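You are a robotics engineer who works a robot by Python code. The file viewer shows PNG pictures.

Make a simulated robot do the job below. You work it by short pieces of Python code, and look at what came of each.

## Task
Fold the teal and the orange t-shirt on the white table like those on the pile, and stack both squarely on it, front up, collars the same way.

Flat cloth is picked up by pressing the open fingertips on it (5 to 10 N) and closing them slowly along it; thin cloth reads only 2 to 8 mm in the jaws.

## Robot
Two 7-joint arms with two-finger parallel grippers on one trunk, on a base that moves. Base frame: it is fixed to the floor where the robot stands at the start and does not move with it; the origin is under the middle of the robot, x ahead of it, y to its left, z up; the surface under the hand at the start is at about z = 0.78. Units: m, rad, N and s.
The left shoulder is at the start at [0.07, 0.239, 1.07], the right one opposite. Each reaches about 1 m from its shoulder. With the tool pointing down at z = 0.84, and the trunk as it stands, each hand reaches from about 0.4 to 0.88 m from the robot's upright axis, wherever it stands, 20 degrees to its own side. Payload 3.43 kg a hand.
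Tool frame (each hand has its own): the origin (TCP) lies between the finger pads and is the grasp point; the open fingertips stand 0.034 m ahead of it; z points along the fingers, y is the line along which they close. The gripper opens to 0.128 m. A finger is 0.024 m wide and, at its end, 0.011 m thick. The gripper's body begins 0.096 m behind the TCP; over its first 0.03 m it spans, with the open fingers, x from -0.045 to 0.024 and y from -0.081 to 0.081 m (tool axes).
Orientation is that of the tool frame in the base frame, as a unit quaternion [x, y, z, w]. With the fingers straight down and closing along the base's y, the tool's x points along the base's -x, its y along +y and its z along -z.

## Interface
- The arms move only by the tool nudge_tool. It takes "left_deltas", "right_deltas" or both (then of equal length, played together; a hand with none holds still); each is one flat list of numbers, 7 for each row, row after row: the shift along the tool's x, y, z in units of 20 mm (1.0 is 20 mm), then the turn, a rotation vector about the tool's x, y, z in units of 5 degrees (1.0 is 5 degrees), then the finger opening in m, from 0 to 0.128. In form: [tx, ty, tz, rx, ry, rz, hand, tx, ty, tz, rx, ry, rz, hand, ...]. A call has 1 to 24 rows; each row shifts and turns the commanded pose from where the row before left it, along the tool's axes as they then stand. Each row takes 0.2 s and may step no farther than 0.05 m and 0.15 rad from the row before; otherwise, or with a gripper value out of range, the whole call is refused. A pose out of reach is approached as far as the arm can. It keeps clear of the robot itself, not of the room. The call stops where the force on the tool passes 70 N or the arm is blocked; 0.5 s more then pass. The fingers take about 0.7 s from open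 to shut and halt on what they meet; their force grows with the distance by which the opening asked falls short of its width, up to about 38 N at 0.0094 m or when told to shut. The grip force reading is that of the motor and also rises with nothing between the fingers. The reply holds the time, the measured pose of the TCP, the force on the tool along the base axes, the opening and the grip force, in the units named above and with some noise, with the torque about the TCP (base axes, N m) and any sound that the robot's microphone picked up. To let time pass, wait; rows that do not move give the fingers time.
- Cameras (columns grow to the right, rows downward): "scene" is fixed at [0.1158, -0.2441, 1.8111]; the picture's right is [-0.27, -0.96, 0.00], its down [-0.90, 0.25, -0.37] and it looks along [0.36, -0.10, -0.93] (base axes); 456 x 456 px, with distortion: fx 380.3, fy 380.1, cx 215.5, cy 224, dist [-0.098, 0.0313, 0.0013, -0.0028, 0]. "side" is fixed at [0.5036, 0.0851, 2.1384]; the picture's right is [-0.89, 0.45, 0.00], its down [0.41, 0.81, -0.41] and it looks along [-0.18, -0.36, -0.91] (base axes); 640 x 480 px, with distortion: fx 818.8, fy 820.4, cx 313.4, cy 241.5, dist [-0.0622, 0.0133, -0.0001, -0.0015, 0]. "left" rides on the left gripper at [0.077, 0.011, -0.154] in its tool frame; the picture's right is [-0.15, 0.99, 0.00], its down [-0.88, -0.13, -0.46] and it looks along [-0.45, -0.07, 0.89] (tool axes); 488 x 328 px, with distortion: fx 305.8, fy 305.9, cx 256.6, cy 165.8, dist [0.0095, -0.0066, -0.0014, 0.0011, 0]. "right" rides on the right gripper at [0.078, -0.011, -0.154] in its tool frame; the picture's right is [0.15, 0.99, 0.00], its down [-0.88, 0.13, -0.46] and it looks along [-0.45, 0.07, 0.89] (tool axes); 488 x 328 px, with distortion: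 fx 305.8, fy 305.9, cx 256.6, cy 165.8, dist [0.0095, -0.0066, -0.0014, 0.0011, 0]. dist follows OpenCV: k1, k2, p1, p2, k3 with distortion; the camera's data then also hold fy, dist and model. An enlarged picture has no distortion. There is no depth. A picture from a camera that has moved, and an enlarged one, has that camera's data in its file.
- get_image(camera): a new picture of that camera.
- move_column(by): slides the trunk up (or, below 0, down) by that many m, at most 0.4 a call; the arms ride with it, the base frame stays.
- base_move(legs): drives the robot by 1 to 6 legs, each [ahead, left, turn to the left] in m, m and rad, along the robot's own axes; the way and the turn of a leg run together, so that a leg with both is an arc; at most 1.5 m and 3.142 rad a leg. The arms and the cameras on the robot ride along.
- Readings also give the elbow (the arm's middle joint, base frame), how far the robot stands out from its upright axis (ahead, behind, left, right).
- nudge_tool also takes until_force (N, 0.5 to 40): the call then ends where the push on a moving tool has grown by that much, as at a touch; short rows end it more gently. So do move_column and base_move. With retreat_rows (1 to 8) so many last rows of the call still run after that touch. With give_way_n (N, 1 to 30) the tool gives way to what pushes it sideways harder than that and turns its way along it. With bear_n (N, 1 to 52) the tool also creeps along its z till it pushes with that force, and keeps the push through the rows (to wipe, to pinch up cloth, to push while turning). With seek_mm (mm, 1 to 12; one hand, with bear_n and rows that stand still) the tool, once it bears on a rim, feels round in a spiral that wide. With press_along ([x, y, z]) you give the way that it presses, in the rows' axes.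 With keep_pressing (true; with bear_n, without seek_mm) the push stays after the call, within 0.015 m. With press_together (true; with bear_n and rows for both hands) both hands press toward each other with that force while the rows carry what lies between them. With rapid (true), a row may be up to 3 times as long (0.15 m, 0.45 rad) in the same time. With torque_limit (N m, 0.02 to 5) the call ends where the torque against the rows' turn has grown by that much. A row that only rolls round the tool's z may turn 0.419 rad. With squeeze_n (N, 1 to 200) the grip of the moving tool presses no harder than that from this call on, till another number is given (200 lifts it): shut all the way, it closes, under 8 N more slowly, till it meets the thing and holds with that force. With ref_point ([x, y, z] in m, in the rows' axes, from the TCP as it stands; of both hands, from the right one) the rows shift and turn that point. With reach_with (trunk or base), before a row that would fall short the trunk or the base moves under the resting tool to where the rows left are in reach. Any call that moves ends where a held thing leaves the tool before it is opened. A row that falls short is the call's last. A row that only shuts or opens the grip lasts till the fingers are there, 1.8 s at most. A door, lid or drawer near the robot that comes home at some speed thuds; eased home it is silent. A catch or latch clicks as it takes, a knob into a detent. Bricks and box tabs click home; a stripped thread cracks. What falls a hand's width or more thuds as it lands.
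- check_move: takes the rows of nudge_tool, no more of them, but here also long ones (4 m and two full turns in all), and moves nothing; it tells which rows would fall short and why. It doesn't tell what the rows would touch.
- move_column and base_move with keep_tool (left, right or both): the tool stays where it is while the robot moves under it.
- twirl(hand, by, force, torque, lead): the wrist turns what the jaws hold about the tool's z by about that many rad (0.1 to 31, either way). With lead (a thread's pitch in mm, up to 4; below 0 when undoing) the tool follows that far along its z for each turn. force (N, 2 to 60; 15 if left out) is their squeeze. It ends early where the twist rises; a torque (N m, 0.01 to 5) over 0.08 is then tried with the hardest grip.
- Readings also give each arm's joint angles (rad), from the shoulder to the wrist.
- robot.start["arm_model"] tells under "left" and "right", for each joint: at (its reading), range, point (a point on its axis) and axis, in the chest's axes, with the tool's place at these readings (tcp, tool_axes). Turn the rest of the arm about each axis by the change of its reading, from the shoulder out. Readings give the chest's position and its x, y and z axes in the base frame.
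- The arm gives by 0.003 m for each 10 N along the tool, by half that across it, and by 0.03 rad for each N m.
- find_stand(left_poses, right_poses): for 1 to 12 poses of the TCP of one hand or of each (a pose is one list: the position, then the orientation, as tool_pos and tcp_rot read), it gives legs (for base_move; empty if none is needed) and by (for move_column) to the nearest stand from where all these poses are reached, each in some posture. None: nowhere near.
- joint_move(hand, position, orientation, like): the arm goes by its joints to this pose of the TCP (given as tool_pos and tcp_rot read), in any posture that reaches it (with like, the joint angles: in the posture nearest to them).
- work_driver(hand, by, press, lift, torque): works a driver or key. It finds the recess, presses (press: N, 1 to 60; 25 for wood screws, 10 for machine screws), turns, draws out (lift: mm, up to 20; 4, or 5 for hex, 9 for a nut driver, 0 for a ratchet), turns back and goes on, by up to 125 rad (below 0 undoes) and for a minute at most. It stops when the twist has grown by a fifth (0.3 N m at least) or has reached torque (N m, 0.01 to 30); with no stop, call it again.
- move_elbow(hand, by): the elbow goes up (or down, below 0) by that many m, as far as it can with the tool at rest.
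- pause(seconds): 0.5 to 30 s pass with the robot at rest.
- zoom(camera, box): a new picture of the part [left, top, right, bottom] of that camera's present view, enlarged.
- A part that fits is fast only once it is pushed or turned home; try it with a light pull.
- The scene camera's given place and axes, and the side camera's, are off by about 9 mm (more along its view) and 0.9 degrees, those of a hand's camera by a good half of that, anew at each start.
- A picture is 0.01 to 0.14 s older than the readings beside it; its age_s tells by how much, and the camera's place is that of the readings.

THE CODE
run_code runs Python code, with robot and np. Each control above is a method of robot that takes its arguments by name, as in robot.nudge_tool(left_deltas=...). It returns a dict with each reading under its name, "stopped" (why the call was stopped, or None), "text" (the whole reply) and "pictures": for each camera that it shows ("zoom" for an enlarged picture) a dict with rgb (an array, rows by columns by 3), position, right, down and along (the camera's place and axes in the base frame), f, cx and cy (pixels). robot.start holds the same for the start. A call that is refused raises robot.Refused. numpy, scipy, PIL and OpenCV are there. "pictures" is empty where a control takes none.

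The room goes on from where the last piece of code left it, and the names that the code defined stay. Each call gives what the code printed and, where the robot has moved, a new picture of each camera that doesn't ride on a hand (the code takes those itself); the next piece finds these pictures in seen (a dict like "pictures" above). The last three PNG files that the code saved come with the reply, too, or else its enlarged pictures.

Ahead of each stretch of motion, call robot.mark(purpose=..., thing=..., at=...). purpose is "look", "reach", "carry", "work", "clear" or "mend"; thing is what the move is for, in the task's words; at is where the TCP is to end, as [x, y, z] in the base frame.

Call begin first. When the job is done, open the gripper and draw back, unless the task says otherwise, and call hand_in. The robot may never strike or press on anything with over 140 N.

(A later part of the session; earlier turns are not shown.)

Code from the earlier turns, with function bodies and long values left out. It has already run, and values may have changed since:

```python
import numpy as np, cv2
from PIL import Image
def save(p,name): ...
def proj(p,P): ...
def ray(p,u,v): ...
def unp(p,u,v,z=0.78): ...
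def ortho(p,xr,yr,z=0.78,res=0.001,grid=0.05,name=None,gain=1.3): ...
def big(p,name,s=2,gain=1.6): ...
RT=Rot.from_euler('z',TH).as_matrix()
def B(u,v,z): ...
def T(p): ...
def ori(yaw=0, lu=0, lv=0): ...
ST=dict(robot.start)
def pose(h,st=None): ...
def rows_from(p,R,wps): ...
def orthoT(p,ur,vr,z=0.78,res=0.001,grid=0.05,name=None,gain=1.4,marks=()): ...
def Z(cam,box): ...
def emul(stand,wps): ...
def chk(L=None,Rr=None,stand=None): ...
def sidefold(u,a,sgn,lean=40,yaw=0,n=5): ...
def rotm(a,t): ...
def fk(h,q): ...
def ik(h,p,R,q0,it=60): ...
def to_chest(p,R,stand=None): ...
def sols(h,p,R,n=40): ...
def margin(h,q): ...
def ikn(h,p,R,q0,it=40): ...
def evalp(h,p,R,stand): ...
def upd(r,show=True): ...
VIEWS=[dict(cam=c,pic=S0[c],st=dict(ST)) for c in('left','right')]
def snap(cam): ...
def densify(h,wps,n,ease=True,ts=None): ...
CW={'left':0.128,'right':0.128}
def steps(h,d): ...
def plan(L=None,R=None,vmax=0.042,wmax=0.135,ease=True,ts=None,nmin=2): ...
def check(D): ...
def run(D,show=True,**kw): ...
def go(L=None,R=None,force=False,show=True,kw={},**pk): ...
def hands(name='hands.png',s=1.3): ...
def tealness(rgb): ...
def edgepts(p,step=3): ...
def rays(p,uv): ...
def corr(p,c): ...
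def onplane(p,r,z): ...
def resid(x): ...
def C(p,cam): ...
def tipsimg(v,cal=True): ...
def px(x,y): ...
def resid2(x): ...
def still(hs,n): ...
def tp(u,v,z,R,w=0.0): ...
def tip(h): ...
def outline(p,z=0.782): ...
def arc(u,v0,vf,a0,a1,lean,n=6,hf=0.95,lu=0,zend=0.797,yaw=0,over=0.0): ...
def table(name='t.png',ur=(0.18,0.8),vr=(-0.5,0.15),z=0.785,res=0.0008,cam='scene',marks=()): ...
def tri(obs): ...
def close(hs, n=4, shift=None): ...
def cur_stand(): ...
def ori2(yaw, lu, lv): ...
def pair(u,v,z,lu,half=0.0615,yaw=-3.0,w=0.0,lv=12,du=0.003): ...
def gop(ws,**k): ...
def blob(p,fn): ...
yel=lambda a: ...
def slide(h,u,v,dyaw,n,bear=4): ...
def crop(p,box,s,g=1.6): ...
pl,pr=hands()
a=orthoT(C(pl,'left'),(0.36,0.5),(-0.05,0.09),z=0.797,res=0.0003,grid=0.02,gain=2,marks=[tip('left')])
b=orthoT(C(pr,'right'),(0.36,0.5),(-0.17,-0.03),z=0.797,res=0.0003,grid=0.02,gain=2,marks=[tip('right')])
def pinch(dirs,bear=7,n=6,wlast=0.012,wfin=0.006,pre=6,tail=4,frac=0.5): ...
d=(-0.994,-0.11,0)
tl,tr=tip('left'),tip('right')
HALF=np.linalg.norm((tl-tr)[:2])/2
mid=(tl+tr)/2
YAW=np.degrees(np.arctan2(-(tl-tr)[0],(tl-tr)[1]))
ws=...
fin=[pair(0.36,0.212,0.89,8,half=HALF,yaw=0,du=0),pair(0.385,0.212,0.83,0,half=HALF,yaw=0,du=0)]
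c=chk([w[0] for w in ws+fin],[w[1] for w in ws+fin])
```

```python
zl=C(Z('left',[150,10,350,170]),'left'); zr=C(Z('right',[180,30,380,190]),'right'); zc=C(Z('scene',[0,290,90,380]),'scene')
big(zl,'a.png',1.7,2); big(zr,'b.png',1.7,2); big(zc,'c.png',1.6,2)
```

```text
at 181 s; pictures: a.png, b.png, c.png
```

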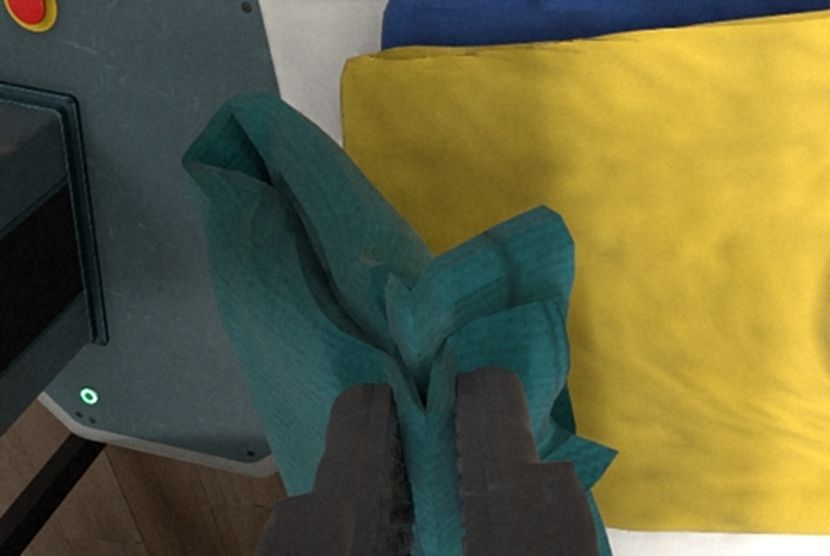

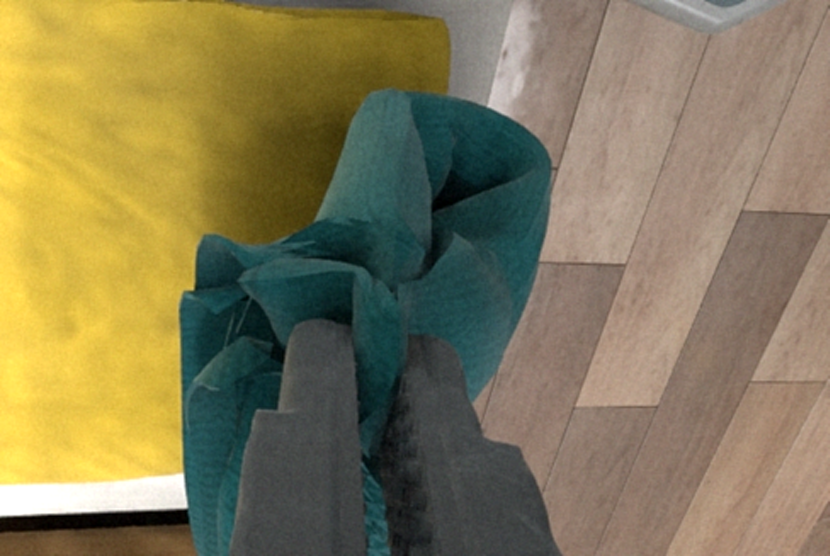

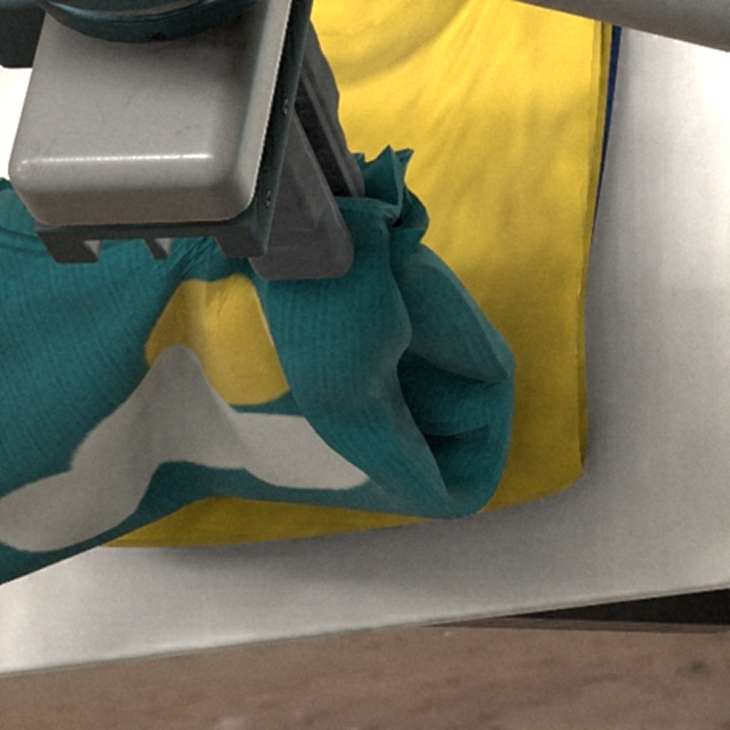

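```python
print(tri([(zr,(548/1.7,170/1.7)),(zc,(465/1.6,515/1.6))]))
gop([pair(0.318,0.212,0.932,15,half=HALF,yaw=0,du=0),pair(0.342,0.212,0.902,12,half=HALF,yaw=0,du=0),pair(0.365,0.212,0.868,6,half=HALF,yaw=0,du=0),pair(0.373,0.212,0.848,2,half=HALF,yaw=0,du=0)],vmax=0.014)
pl,pr=hands(); zc=C(Z('scene',[0,255,115,370]),'scene'); big(zc,'b.png',1.7,1.7)
a=orthoT(C(pl,'left'),(0.2,0.5),(0.08,0.34),z=0.818,res=0.0006,marks=[tip('left')])
b=orthoT(C(pr,'right'),(0.2,0.5),(0.08,0.34),z=0.818,res=0.0006,marks=[tip('right')])
c=orthoT(zc,(0.2,0.5),(0.08,0.34),z=0.822,res=0.0006)
Image.fromarray(np.hstack([a,b,c])).save('a.png')
```

```text
(array([0.2391, 0.1409, 0.8795]), [0.0033, 0.0033])
t 184.5 stop=None
 l uvz [0.3743 0.2812 0.8822] w 0.0097 grip 33.0 F [-0.6 -0.3  0.9] q [ 1.94  1.36 -1.85  2.07  1.82 -1.46 -0.63]
 r uvz [0.3738 0.1424 0.8825] w 0.0076 grip 15.5 F [-0.   0.1  2.6] q [ 1.66 -0.25 -1.55  1.28  1.76 -1.4  -0.3 ]
at 185 s; pictures: scene, side, hands.png, b.png, a.png
```

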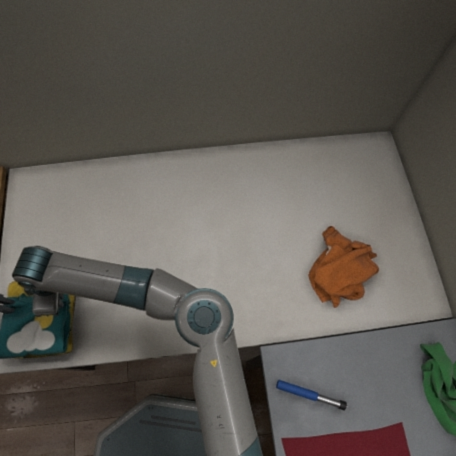

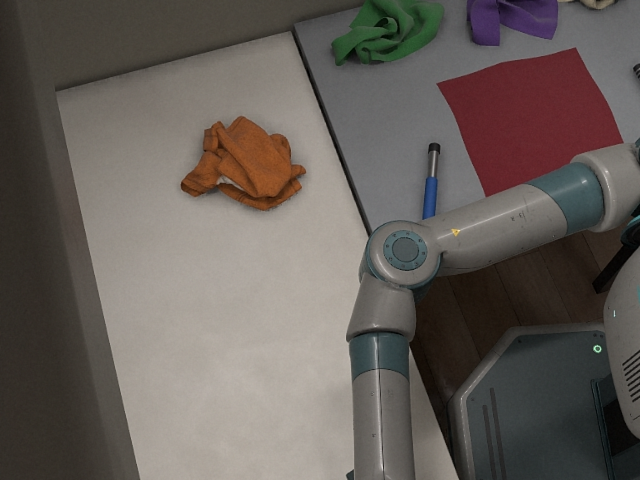

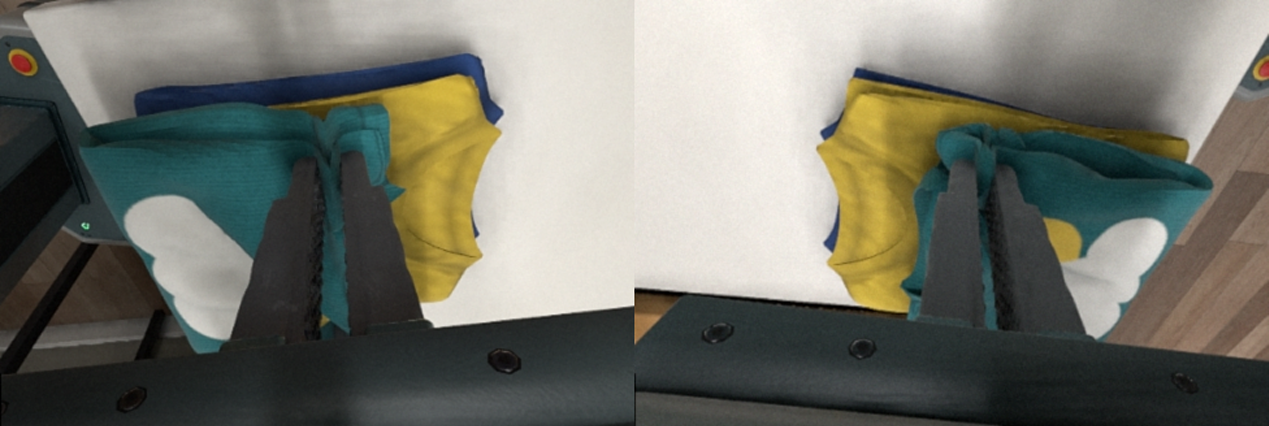

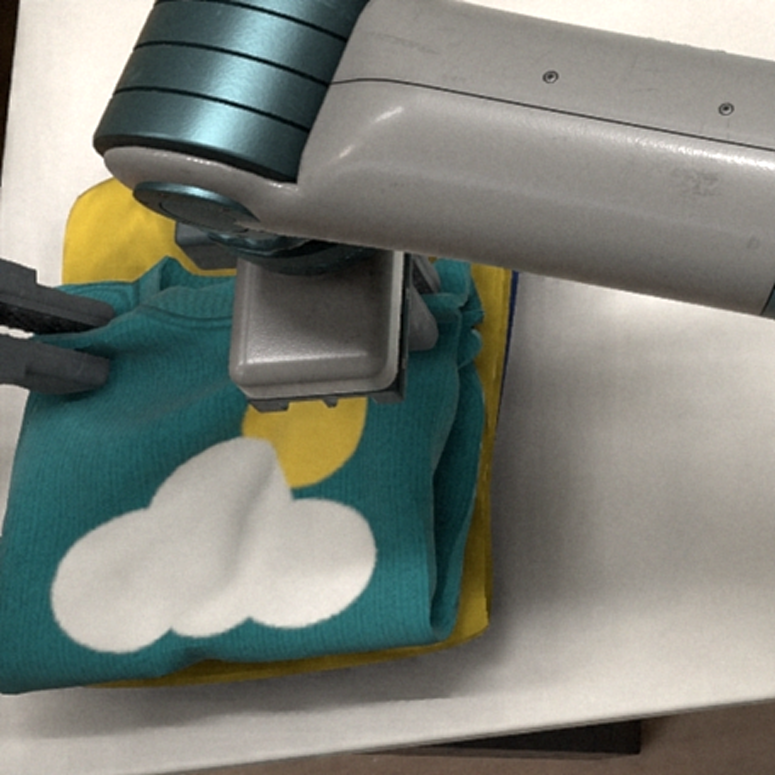

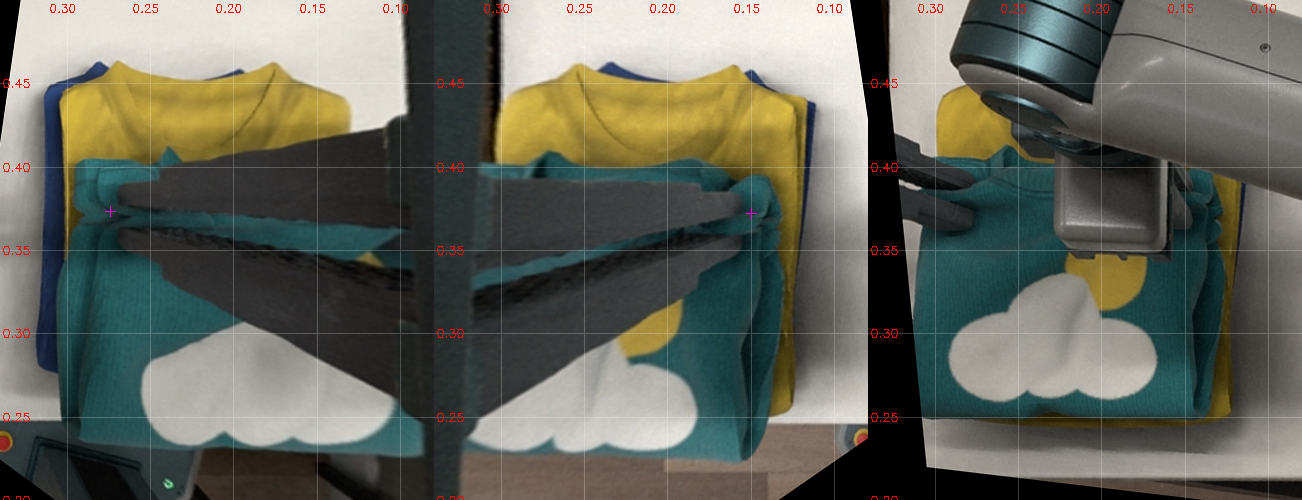

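```python
gop([pair(0.378,0.210,0.838,0,half=HALF+0.001,yaw=0,du=0)],vmax=0.006)
robot.mark(purpose='clear',thing='folded teal t-shirt',at=list(B(0.40,0.212,0.93)))
CW['left']=0.010;CW['right']=0.008
gop([pair(0.398,0.210,0.836,0,half=HALF+0.001,yaw=0,du=0,w=0.052)],nmin=8,ease=False)
hands(); big(Z('scene',[0,255,115,370]),'b.png',1.7,1.7)
```

```text
t 190.2 stop=None
 l uvz [0.3775 0.281  0.8735] w 0.0097 grip 33.7 F [-1.6 -0.8  6.6] q [ 1.92  1.37 -1.85  2.08  1.78 -1.42 -0.63]
 r uvz [0.3769 0.14   0.8728] w 0.0076 grip 15.6 F [-0.8  0.3  5.5] q [ 1.66 -0.24 -1.57  1.31  1.71 -1.37 -0.27]
t 192.3 stop=None
 l uvz [0.3981 0.2802 0.8675] w 0.0518 grip 0.8 F [-2.  -0.5  1.7] q [ 1.9   1.33 -1.85  2.02  1.78 -1.41 -0.66]
 r uvz [0.3979 0.1394 0.8686] w 0.0518 grip 1.3 F [-1.3  0.1  3.5] q [ 1.65 -0.26 -1.57  1.22  1.71 -1.39 -0.35]
at 193 s; pictures: scene, side, hands.png, b.png
```

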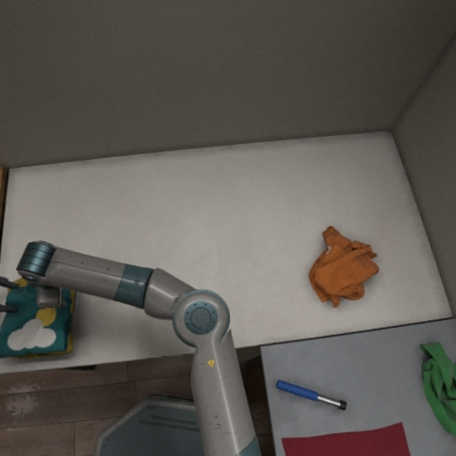

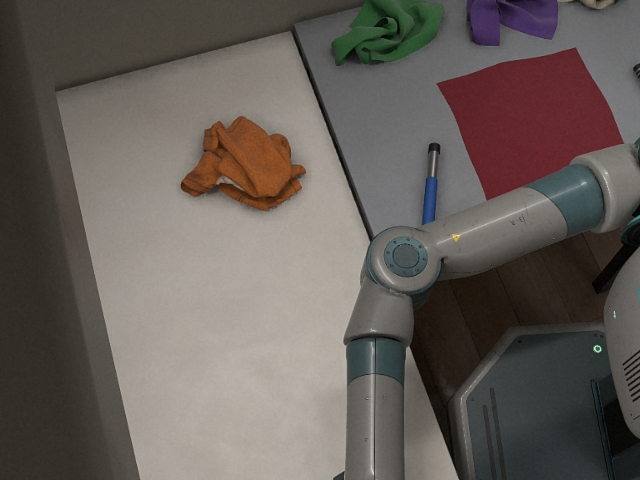

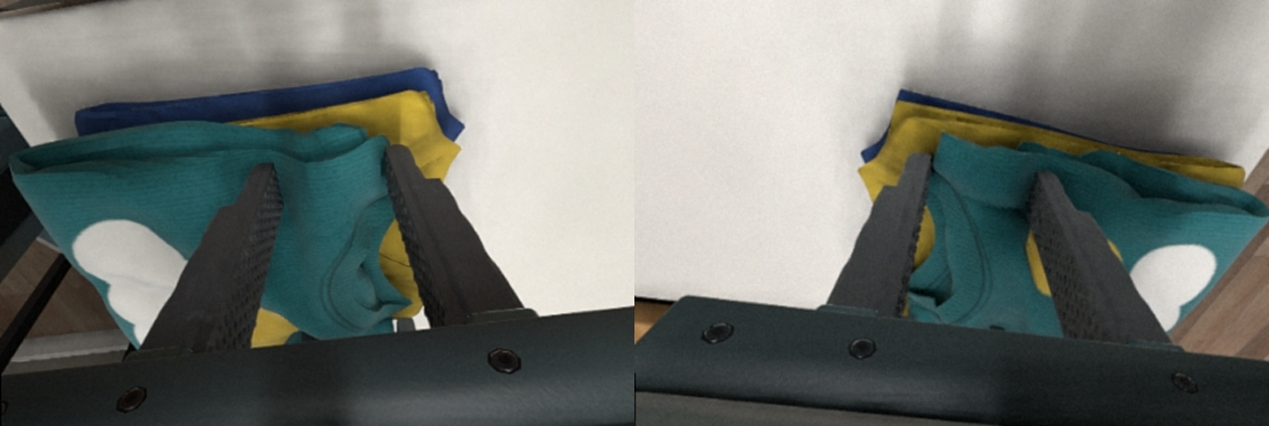

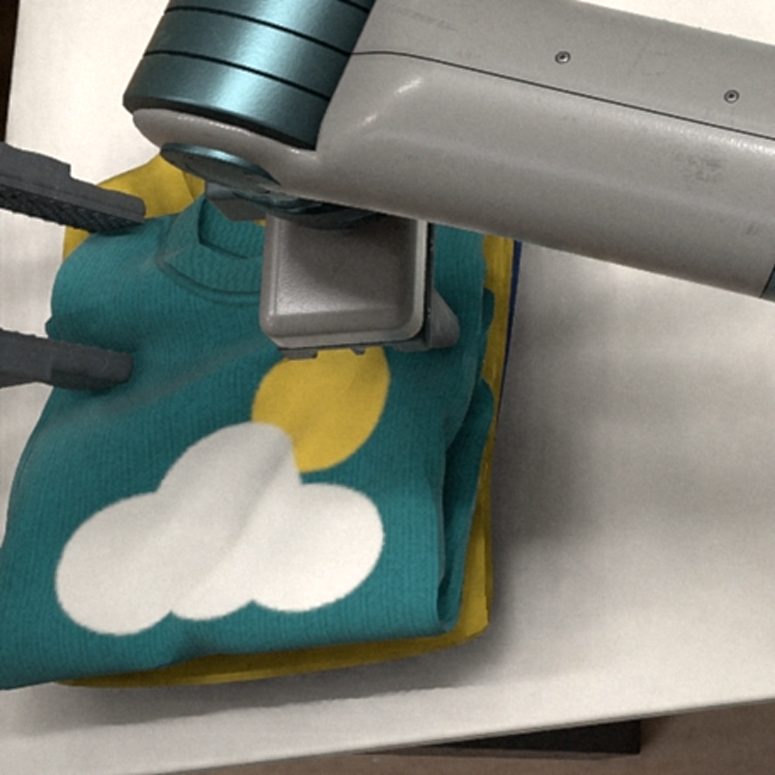

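```python
a=pair(0.398,0.21,0.875,0,half=HALF+0.008,yaw=0,du=0,w=0.052)
go([a[0],tp(0.40,0.33,0.94,ori2(-90,0,16),0.052)],[a[1],tp(0.40,0.03,0.92,ori2(90,0,-22),0.052)],ts=[0.4,1],nmin=8)
pl,pr=hands(); zc=C(Z('scene',[0,255,115,370]),'scene'); big(zc,'b.png',1.7,1.7)
a=orthoT(C(pl,'left'),(0.2,0.5),(0.08,0.34),z=0.825,res=0.0006)
b=orthoT(C(pr,'right'),(0.2,0.5),(0.08,0.34),z=0.825,res=0.0006)
c=orthoT(zc,(0.2,0.5),(0.08,0.34),z=0.83,res=0.0006)
Image.fromarray(np.hstack([a,b,c])).save('a.png')
```

```text
t 199.7 stop=None
 l uvz [0.4013 0.3375 0.9726] w 0.0518 grip 0.1 F [-1.1 -0.3 -0.2] q [ 2.02  1.41 -1.71  1.87  1.94 -1.66 -0.81]
 r uvz [0.4008 0.0181 0.9504] w 0.0515 grip 0.0 F [0.8 0.3 1.2] q [ 1.68  0.09 -1.43  1.49  1.8  -1.38 -0.4 ]
at 200 s; pictures: scene, side, hands.png, b.png, a.png
```

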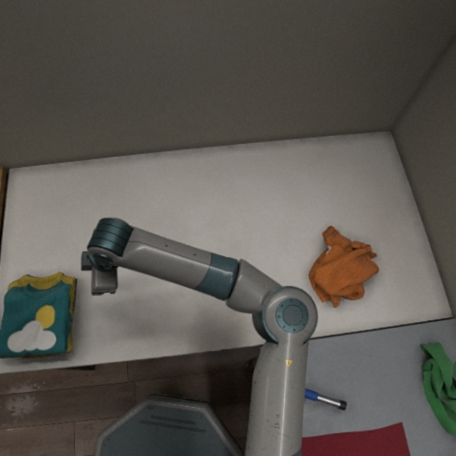

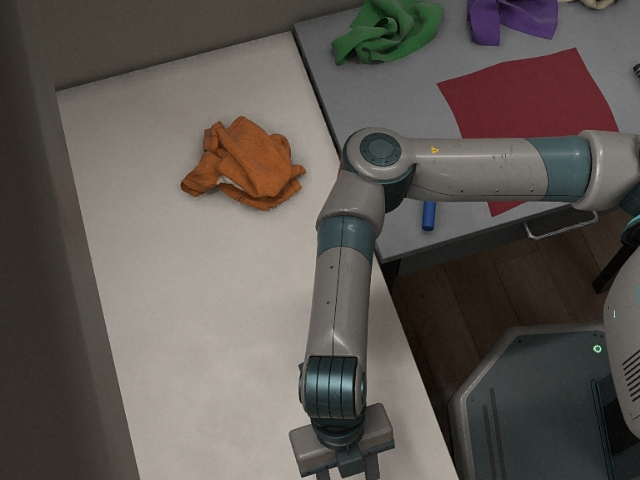

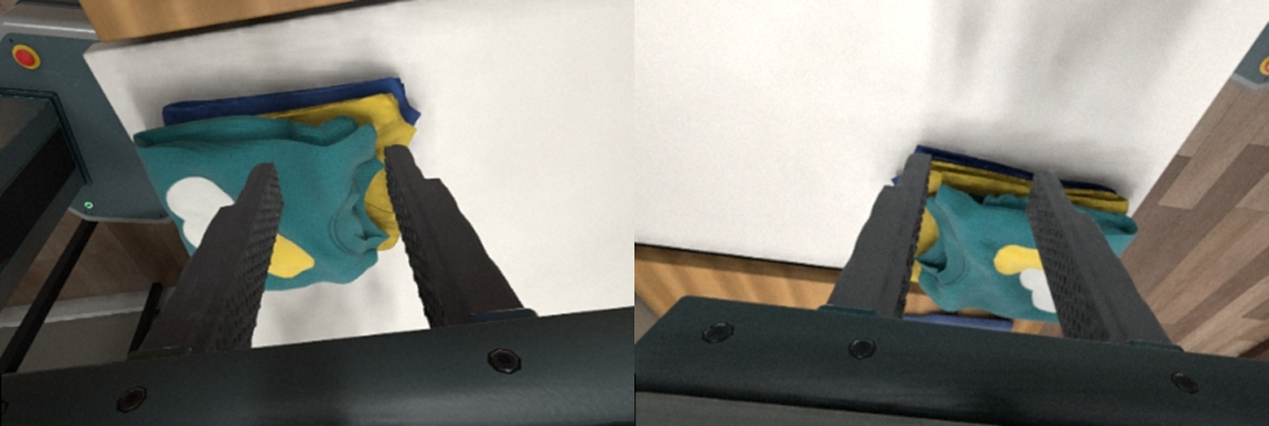

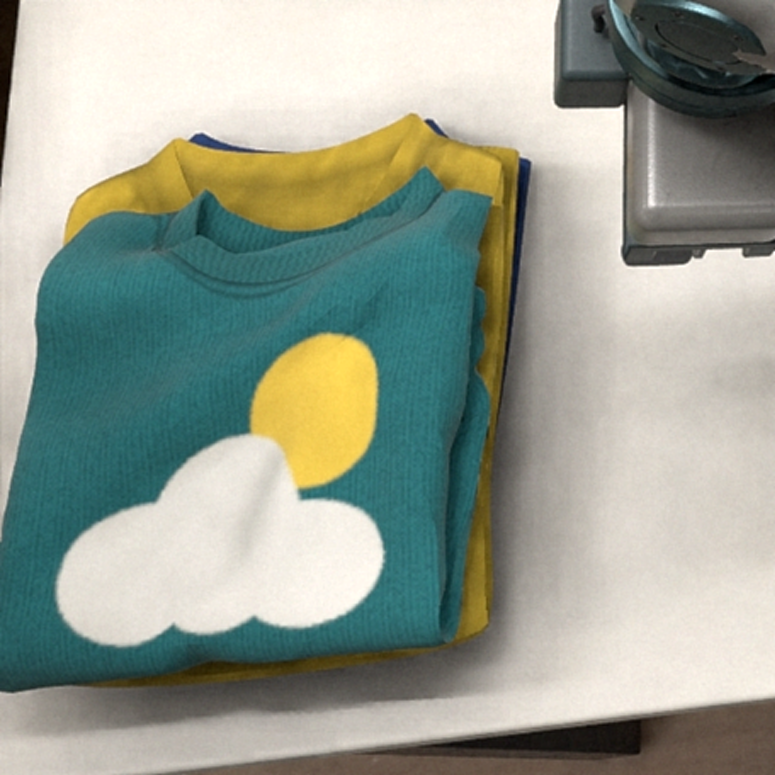

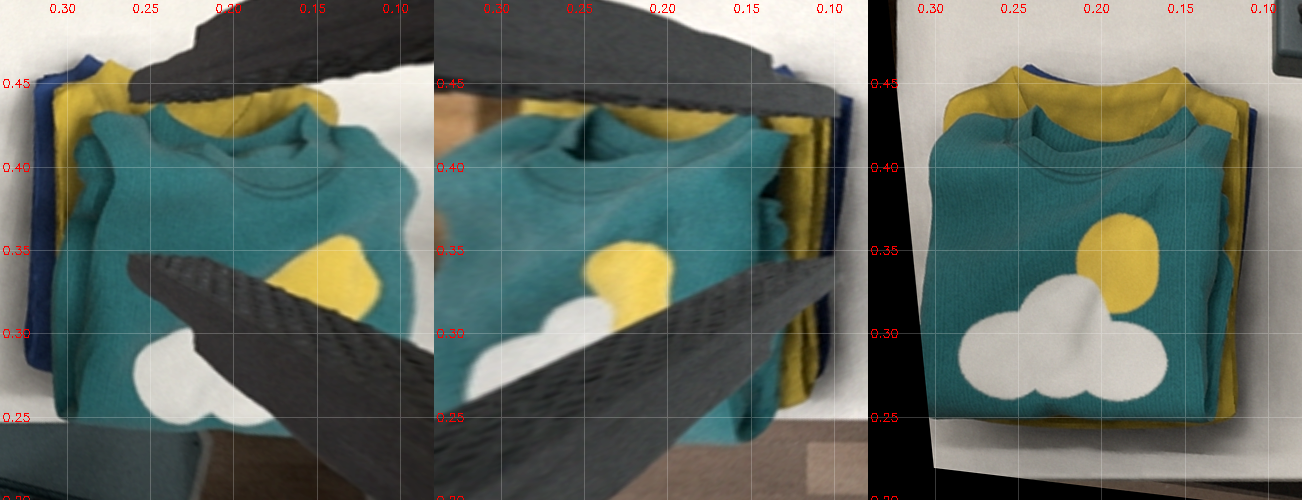

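```python
zl=C(Z('left',[170,50,340,164]),'left'); zr=C(Z('right',[200,100,340,210]),'right')
big(zl,'a.png',2,2); big(zr,'b.png',2,2)
print('sun',tri([(zc,blob(zc,lambda a:(a[...,0]>115)&(a[...,2]<0.5*a[...,0])&(np.arange(a.shape[0])[:,None]>185)&(np.arange(a.shape[0])[:,None]<300)&(np.arange(a.shape[1])[None,:]<240))),(C(pr,'right'),((1020-634)/1.3,262/1.3))]))
print('collar tips',tri([(zc,(207/1.7,190/1.7)),(C(pl,'left'),(384/1.3,163/1.3))]),tri([(zc,(427/1.7,167/1.7)),(C(pl,'left'),(388/1.3,237/1.3))]))
```

```text
sun (array([0.3388, 0.1772, 0.8584]), [0.0011, 0.0011])
collar tips (array([0.4389, 0.2428, 0.8207]), [0.0005, 0.0005]) (array([0.4379, 0.1521, 0.8219]), [0.0003, 0.0003])
at 200 s; pictures: a.png, b.png
```

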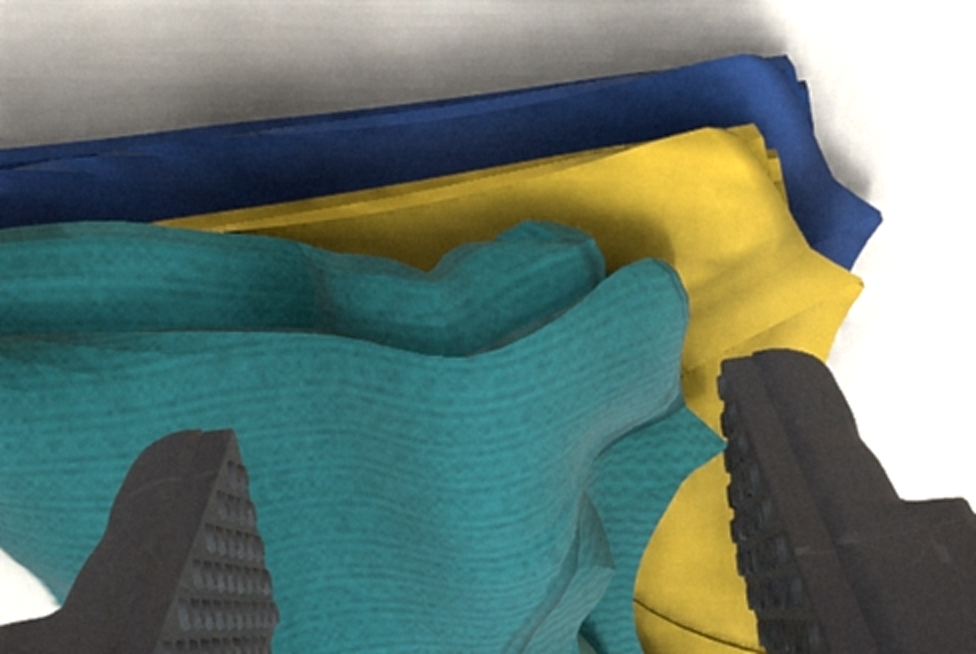

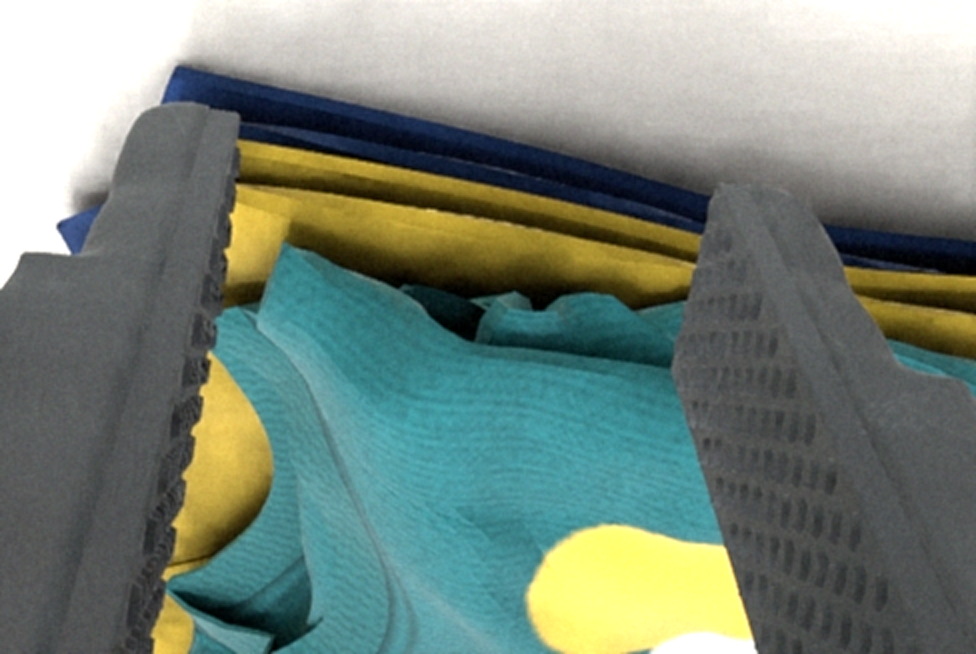

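```python
idx=[i for i,v in enumerate(VIEWS) if abs(v['st']['t']-180.8)<0.2]; print(idx)
ims=[]
for i in idx:
    v=VIEWS[i]; p=dict(C(v['pic'],v['cam'])); p.pop('dist')
    ims.append(orthoT(p,(-1.3,0.4),(-0.9,1.2),z=0.0,res=0.0035,grid=0.2,gain=1.8))
Image.fromarray(np.hstack(ims)).save('a.png')
for st in [(-0.25,0.1,0,0.12),(-0.30,0.1,0,0.05),(-0.32,0.15,0,0.0),(-0.30,0.0,0,0.05),(-0.25,0.0,0,0.12),(-0.18,0.0,-14,0.2),(-0.28,0.0,-14,0.1)]:
    out=[]
    for pp in (pair(0.262,0.214,0.83,-55,yaw=0),pair(0.24,0.214,0.84,-55,yaw=0),pair(0.39,0.214,1.02,-55,yaw=0)):
        out+=[evalp('left',*pp[0][:2],st)[1],evalp('right',*pp[1][:2],st)[1]]
    print(st,np.round(out,2))
```

```text
[70, 71]
(-0.25, 0.1, 0, 0.12) [ 0.    0.23 -0.18  0.17  0.15  0.35]
(-0.3, 0.1, 0, 0.05) [ 0.01  0.23 -0.17  0.17  0.32  0.5 ]
(-0.32, 0.15, 0, 0.0) [ 0.03  0.15 -0.11  0.08  0.42  0.51]
(-0.3, 0.0, 0, 0.05) [ 0.05  0.35 -0.06  0.31  0.35  0.49]
(-0.25, 0.0, 0, 0.12) [ 0.04  0.26 -0.08  0.22  0.18  0.46]
(-0.18, 0.0, -14, 0.2) [ 0.05  0.32  0.    0.32 -0.31  0.22]
(-0.28, 0.0, -14, 0.1) [-0.09  0.25 -0.28  0.24  0.13  0.22]
at 200 s; pictures: a.png
```

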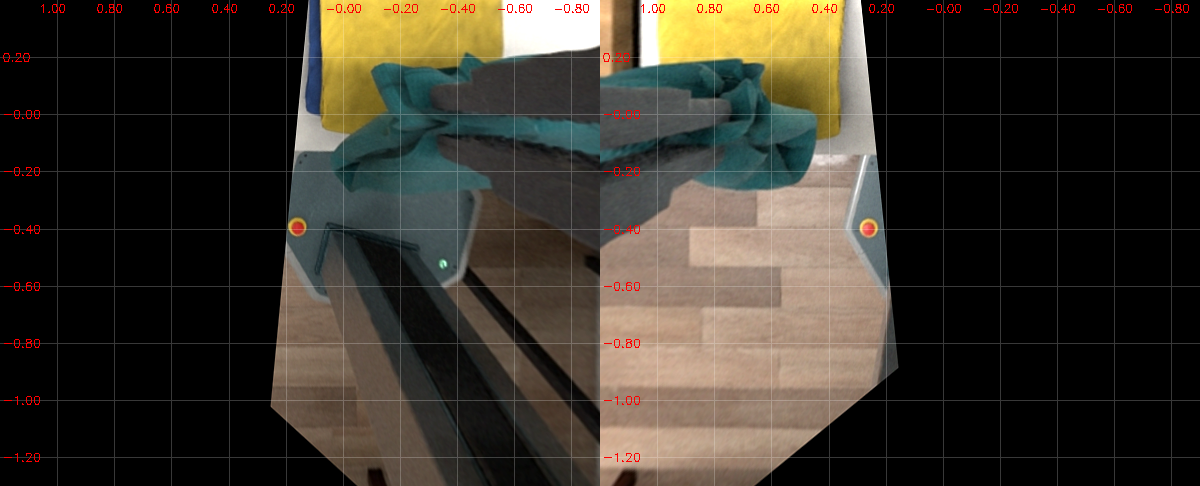

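```python
for st in [(-0.36,0.12,0,0),(-0.42,0.12,0,0),(-0.42,0.08,0,0),(-0.42,0.08,-6,0),(-0.46,0.10,0,0),(-0.42,0.05,0,0)]:
    out=[]
    for pp in (pair(0.262,0.214,0.83,-55,yaw=0),pair(0.22,0.214,0.85,-55,yaw=0),pair(0.39,0.214,1.02,-55,yaw=0),pair(0.21,-0.03,0.79,-65,yaw=0)):
        out+=[evalp('left',*pp[0][:2],st)[1],evalp('right',*pp[1][:2],st)[1]]
    print(st,np.round(out,2))
ws=[pair(0.24,0.214,0.90,-40,yaw=0,half=0.08),pair(0.22,0.214,0.85,-55,yaw=0),pair(0.262,0.214,0.83,-55,yaw=0),pair(0.39,0.214,1.02,-55,yaw=0)]
print(chk([w[0] for w in ws],[w[1] for w in ws],(-0.42,0.08,0,0)))
```

```text
(-0.36, 0.12, 0, 0) [ 0.13  0.3  -0.01  0.18  0.54  0.68  0.31  0.  ]
(-0.42, 0.12, 0, 0) [0.31 0.46 0.17 0.33 0.75 0.72 0.44 0.16]
(-0.42, 0.08, 0, 0) [0.31 0.53 0.17 0.4  0.75 0.63 0.39 0.16]
(-0.42, 0.08, -6, 0) [0.23 0.56 0.1  0.48 0.66 0.5  0.31 0.23]
(-0.46, 0.1, 0, 0) [0.44 0.61 0.29 0.48 0.82 0.64 0.52 0.27]
(-0.42, 0.05, 0, 0) [0.31 0.58 0.18 0.46 0.75 0.57 0.34 0.16]
every row is in reach
at 200 s; pictures: scene, side
```

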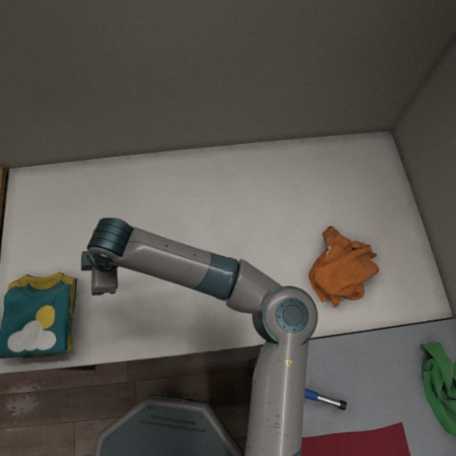

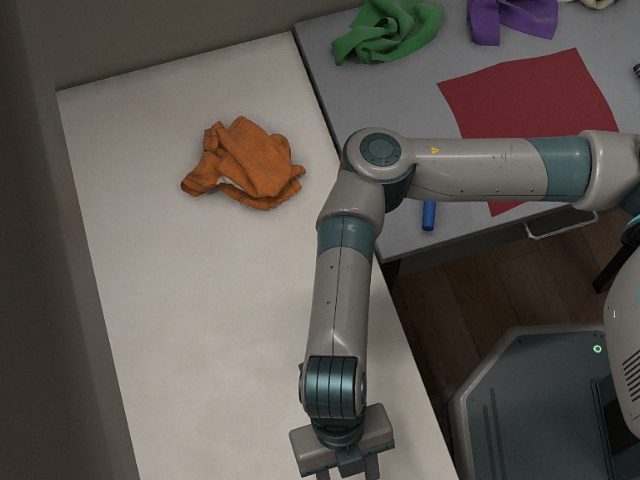

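```python
robot.mark(purpose='mend',thing='folded teal t-shirt: take its fold end to lay it flat',at=list(B(0.2,0.214,0.86)))
def drive(u,v,phi,**kw):
    s=cur_stand(); dphi=np.radians(phi-s[2]); mid=np.radians(s[2])+dphi/2
    d=np.array([[np.cos(mid),np.sin(mid)],[-np.sin(mid),np.cos(mid)]])@np.array([u-s[0],v-s[1]])/np.sinc(dphi/2/np.pi)
    r=upd(robot.base_move(legs=[[float(d[0]),float(d[1]),float(dphi)]],**kw)); print(np.round(cur_stand(),3)); return r
drive(-0.42,0.08,0)
a=pair(0.18,0.216,0.87,-50,half=0.068,yaw=0,du=0,w=0.045); b=pair(0.222,0.216,0.838,-55,half=0.064,yaw=0,du=0,w=0.045)
gop([a,b])
pl,pr=hands(); big(Z('scene',[0,290,115,400]),'b.png',1.5,1.7)
```

```text
t 201.9 stop=None
 l uvz [0.0584 0.5561 0.973 ] w 0.0518 grip 0.0 F [-1.  -0.1 -0.3] q [ 2.02  1.41 -1.71  1.87  1.94 -1.66 -0.81]
 r uvz [0.138 0.246 0.951] w 0.0515 grip 0.2 F [0.7 0.  0.3] q [ 1.68  0.09 -1.43  1.5   1.8  -1.38 -0.4 ]
[-0.419  0.08   0.047 -0.003]
t 204.9 stop=None
 l uvz [0.1952 0.2866 0.8569] w 0.0457 grip 0.1 F [-0.6 -0.8  1.2] q [ 1.56  0.97 -1.81  2.35  0.39 -1.12  0.04]
 r uvz [0.1952 0.1441 0.8564] w 0.0457 grip 0.0 F [-0.6 -4.  -0.3] q [ 1.63  0.22 -1.86  2.1   0.49 -1.48  0.41]
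at 205 s; pictures: scene, side, hands.png, b.png
```

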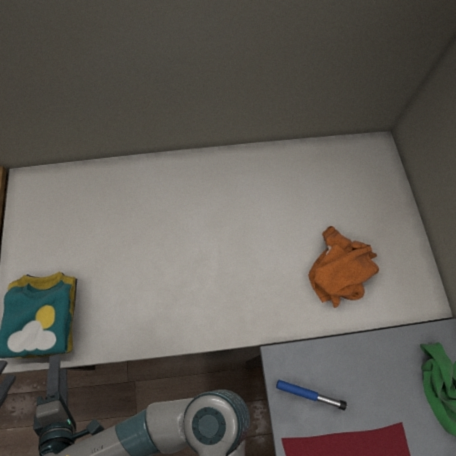

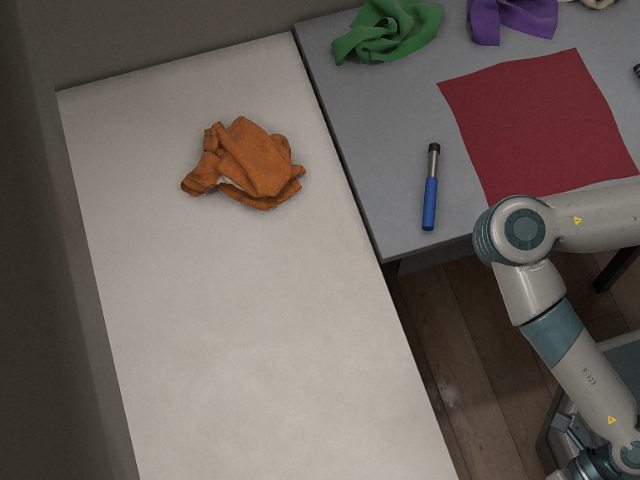

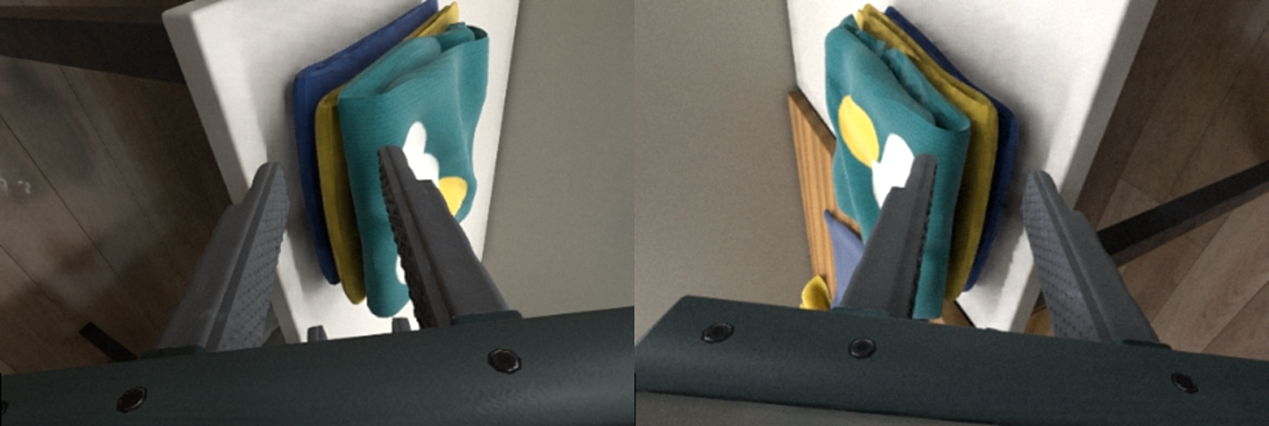

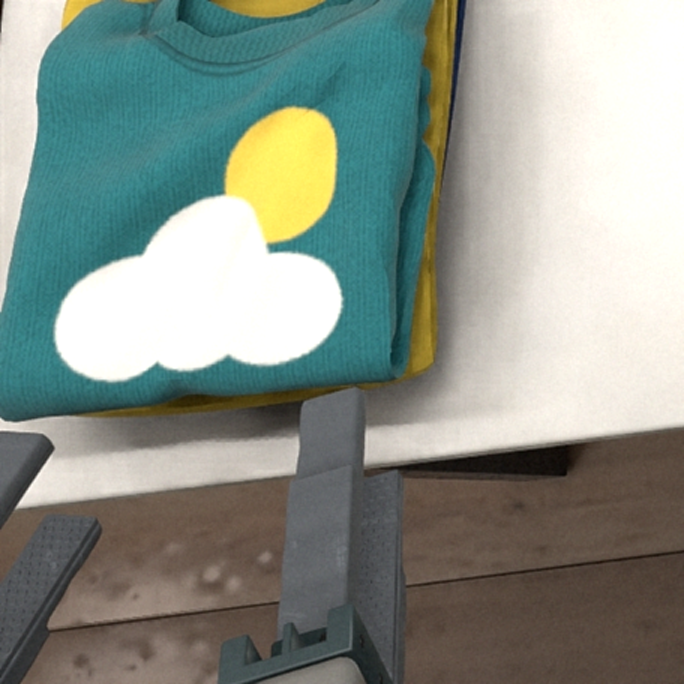

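```python
zl=C(Z('left',[200,10,380,131]),'left'); zr=C(Z('right',[140,0,320,121]),'right'); zc=C(Z('scene',[0,305,80,385]),'scene')
big(zl,'a.png',2,2); big(zr,'b.png',2,2); big(zc,'c.png',1.6,1.7)
```

```text
at 205 s; pictures: a.png, b.png, c.png
```

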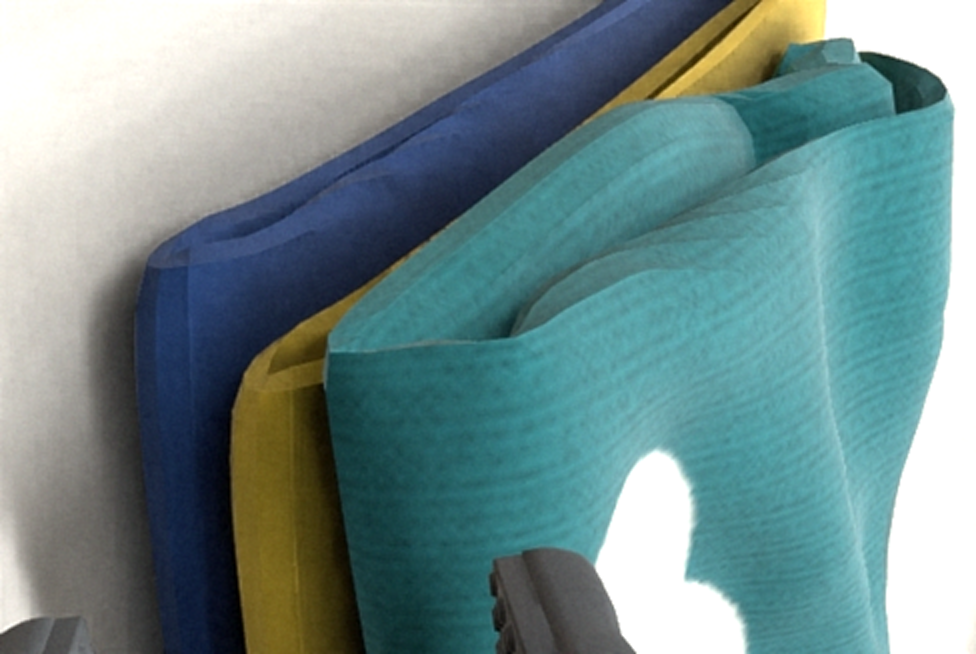

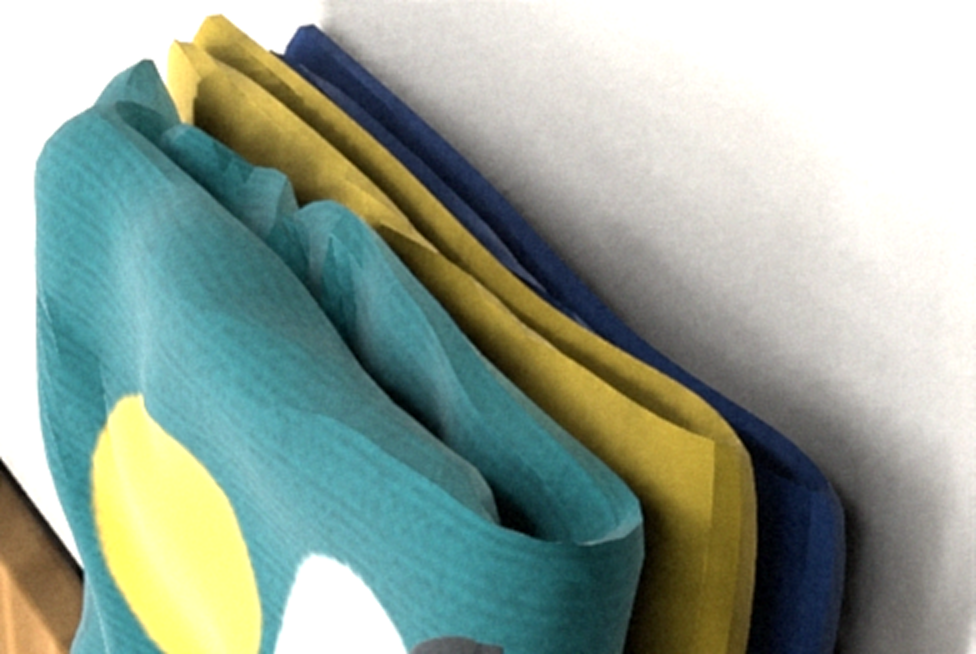

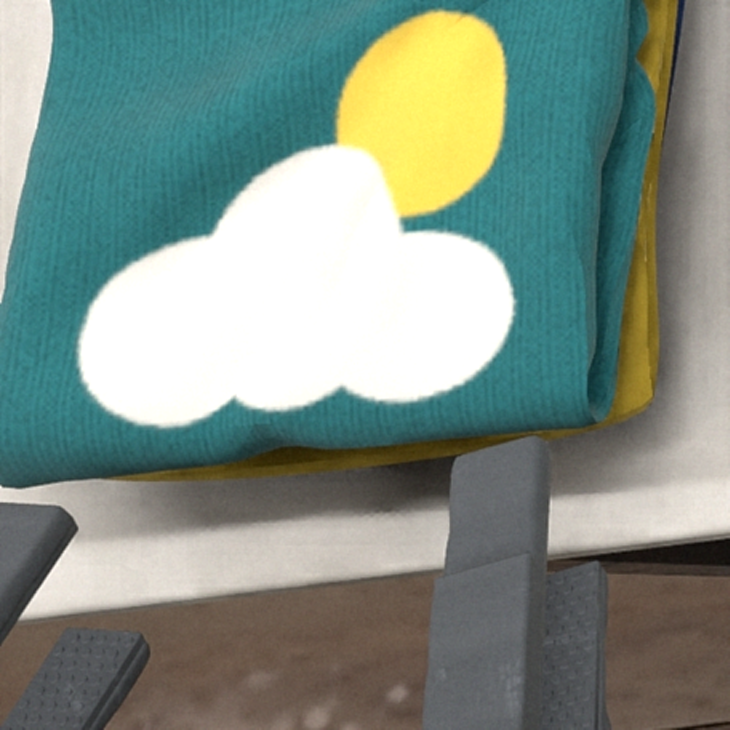

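```python
print('teal R nose',tri([(zr,(636/2,525/2)),(zc,(601/1.6,420/1.6))]))
print('teal R top',tri([(zr,(500/2,528/2)),(zc,(590/1.6,365/1.6))]))
print('yellow R top corner',tri([(zr,(712/2,437/2)),(zc,(640/1.6,405/1.6))]))
print('teal L nose',tri([(zl,(330/2,352/2)),(zc,(2/1.6,484/1.6))]))
def onv(p,uv,v):
    o=T(p['position']); d=T(ray(p,*uv)); return np.round(o+d*(v-o[1])/d[1],4)
for uv in [(636,525),(580,545),(500,528),(640,497),(560,425),(712,437),(750,455)]: print('R',uv,onv(zr,np.array(uv)/2,0.135 if uv[0]<700 else 0.127))
for uv in [(330,352),(440,342),(515,338),(370,295),(258,388),(245,368),(322,385)]: print('L',uv,onv(zl,np.array(uv)/2,0.305 if uv[0]>325 else 0.295))
```

```text
teal R nose (array([0.2479, 0.1346, 0.8283]), [0.0001, 0.0001])
teal R top (array([0.2614, 0.1369, 0.8398]), [0.0027, 0.0027])
yellow R top corner (array([0.2522, 0.1273, 0.8149]), [0.0011, 0.0011])
teal L nose (array([0.251 , 0.3062, 0.8271]), [0.0006, 0.0006])
R (636, 525) [0.2487 0.135  0.8277]
R (580, 545) [0.2464 0.135  0.8376]
R (500, 528) [0.2534 0.135  0.8451]
R (640, 497) [0.2552 0.135  0.8227]
R (560, 425) [0.2774 0.135  0.8215]
R (712, 437) [0.2537 0.127  0.8136]
R (750, 455) [0.2477 0.127  0.8118]
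L (330, 352) [0.2544 0.305  0.8252]
L (440, 342) [0.2606 0.305  0.837 ]
L (515, 338) [0.264  0.305  0.8454]
L (370, 295) [0.2708 0.305  0.8208]
L (258, 388) [0.2609 0.295  0.808 ]
L (245, 368) [0.2656 0.295  0.8026]
L (322, 385) [0.2642 0.295  0.8161]
at 205 s; pictures: none, as the robot has not moved
```

```python
a=pair(0.232,0.2205,0.845,-70,half=0.062,yaw=0,du=0.0,w=0.04); b=pair(0.264,0.2205,0.8435,-70,half=0.062,yaw=0,du=0.001,w=0.04)
gop([a,b],vmax=0.008,ts=[0.5,1])
hands()
big(Z('left',[180,40,360,161]),'a.png',1.6,2); big(Z('right',[180,40,360,161]),'b.png',1.6,2)
```

```text
t 208.4 stop=None
 l uvz [0.2341 0.2908 0.8545] w 0.0396 grip 0.1 F [-1.  -0.8  2.1] q [ 1.41  0.96 -1.8   2.27 -0.04 -1.09  0.14]
 r uvz [0.2315 0.1515 0.855 ] w 0.0396 grip 0.1 F [-1.5 -4.3 -0.8] q [ 1.61  0.17 -1.99  2.03  0.19 -1.53  0.47]
at 208 s; pictures: scene, side, hands.png, a.png, b.png
```

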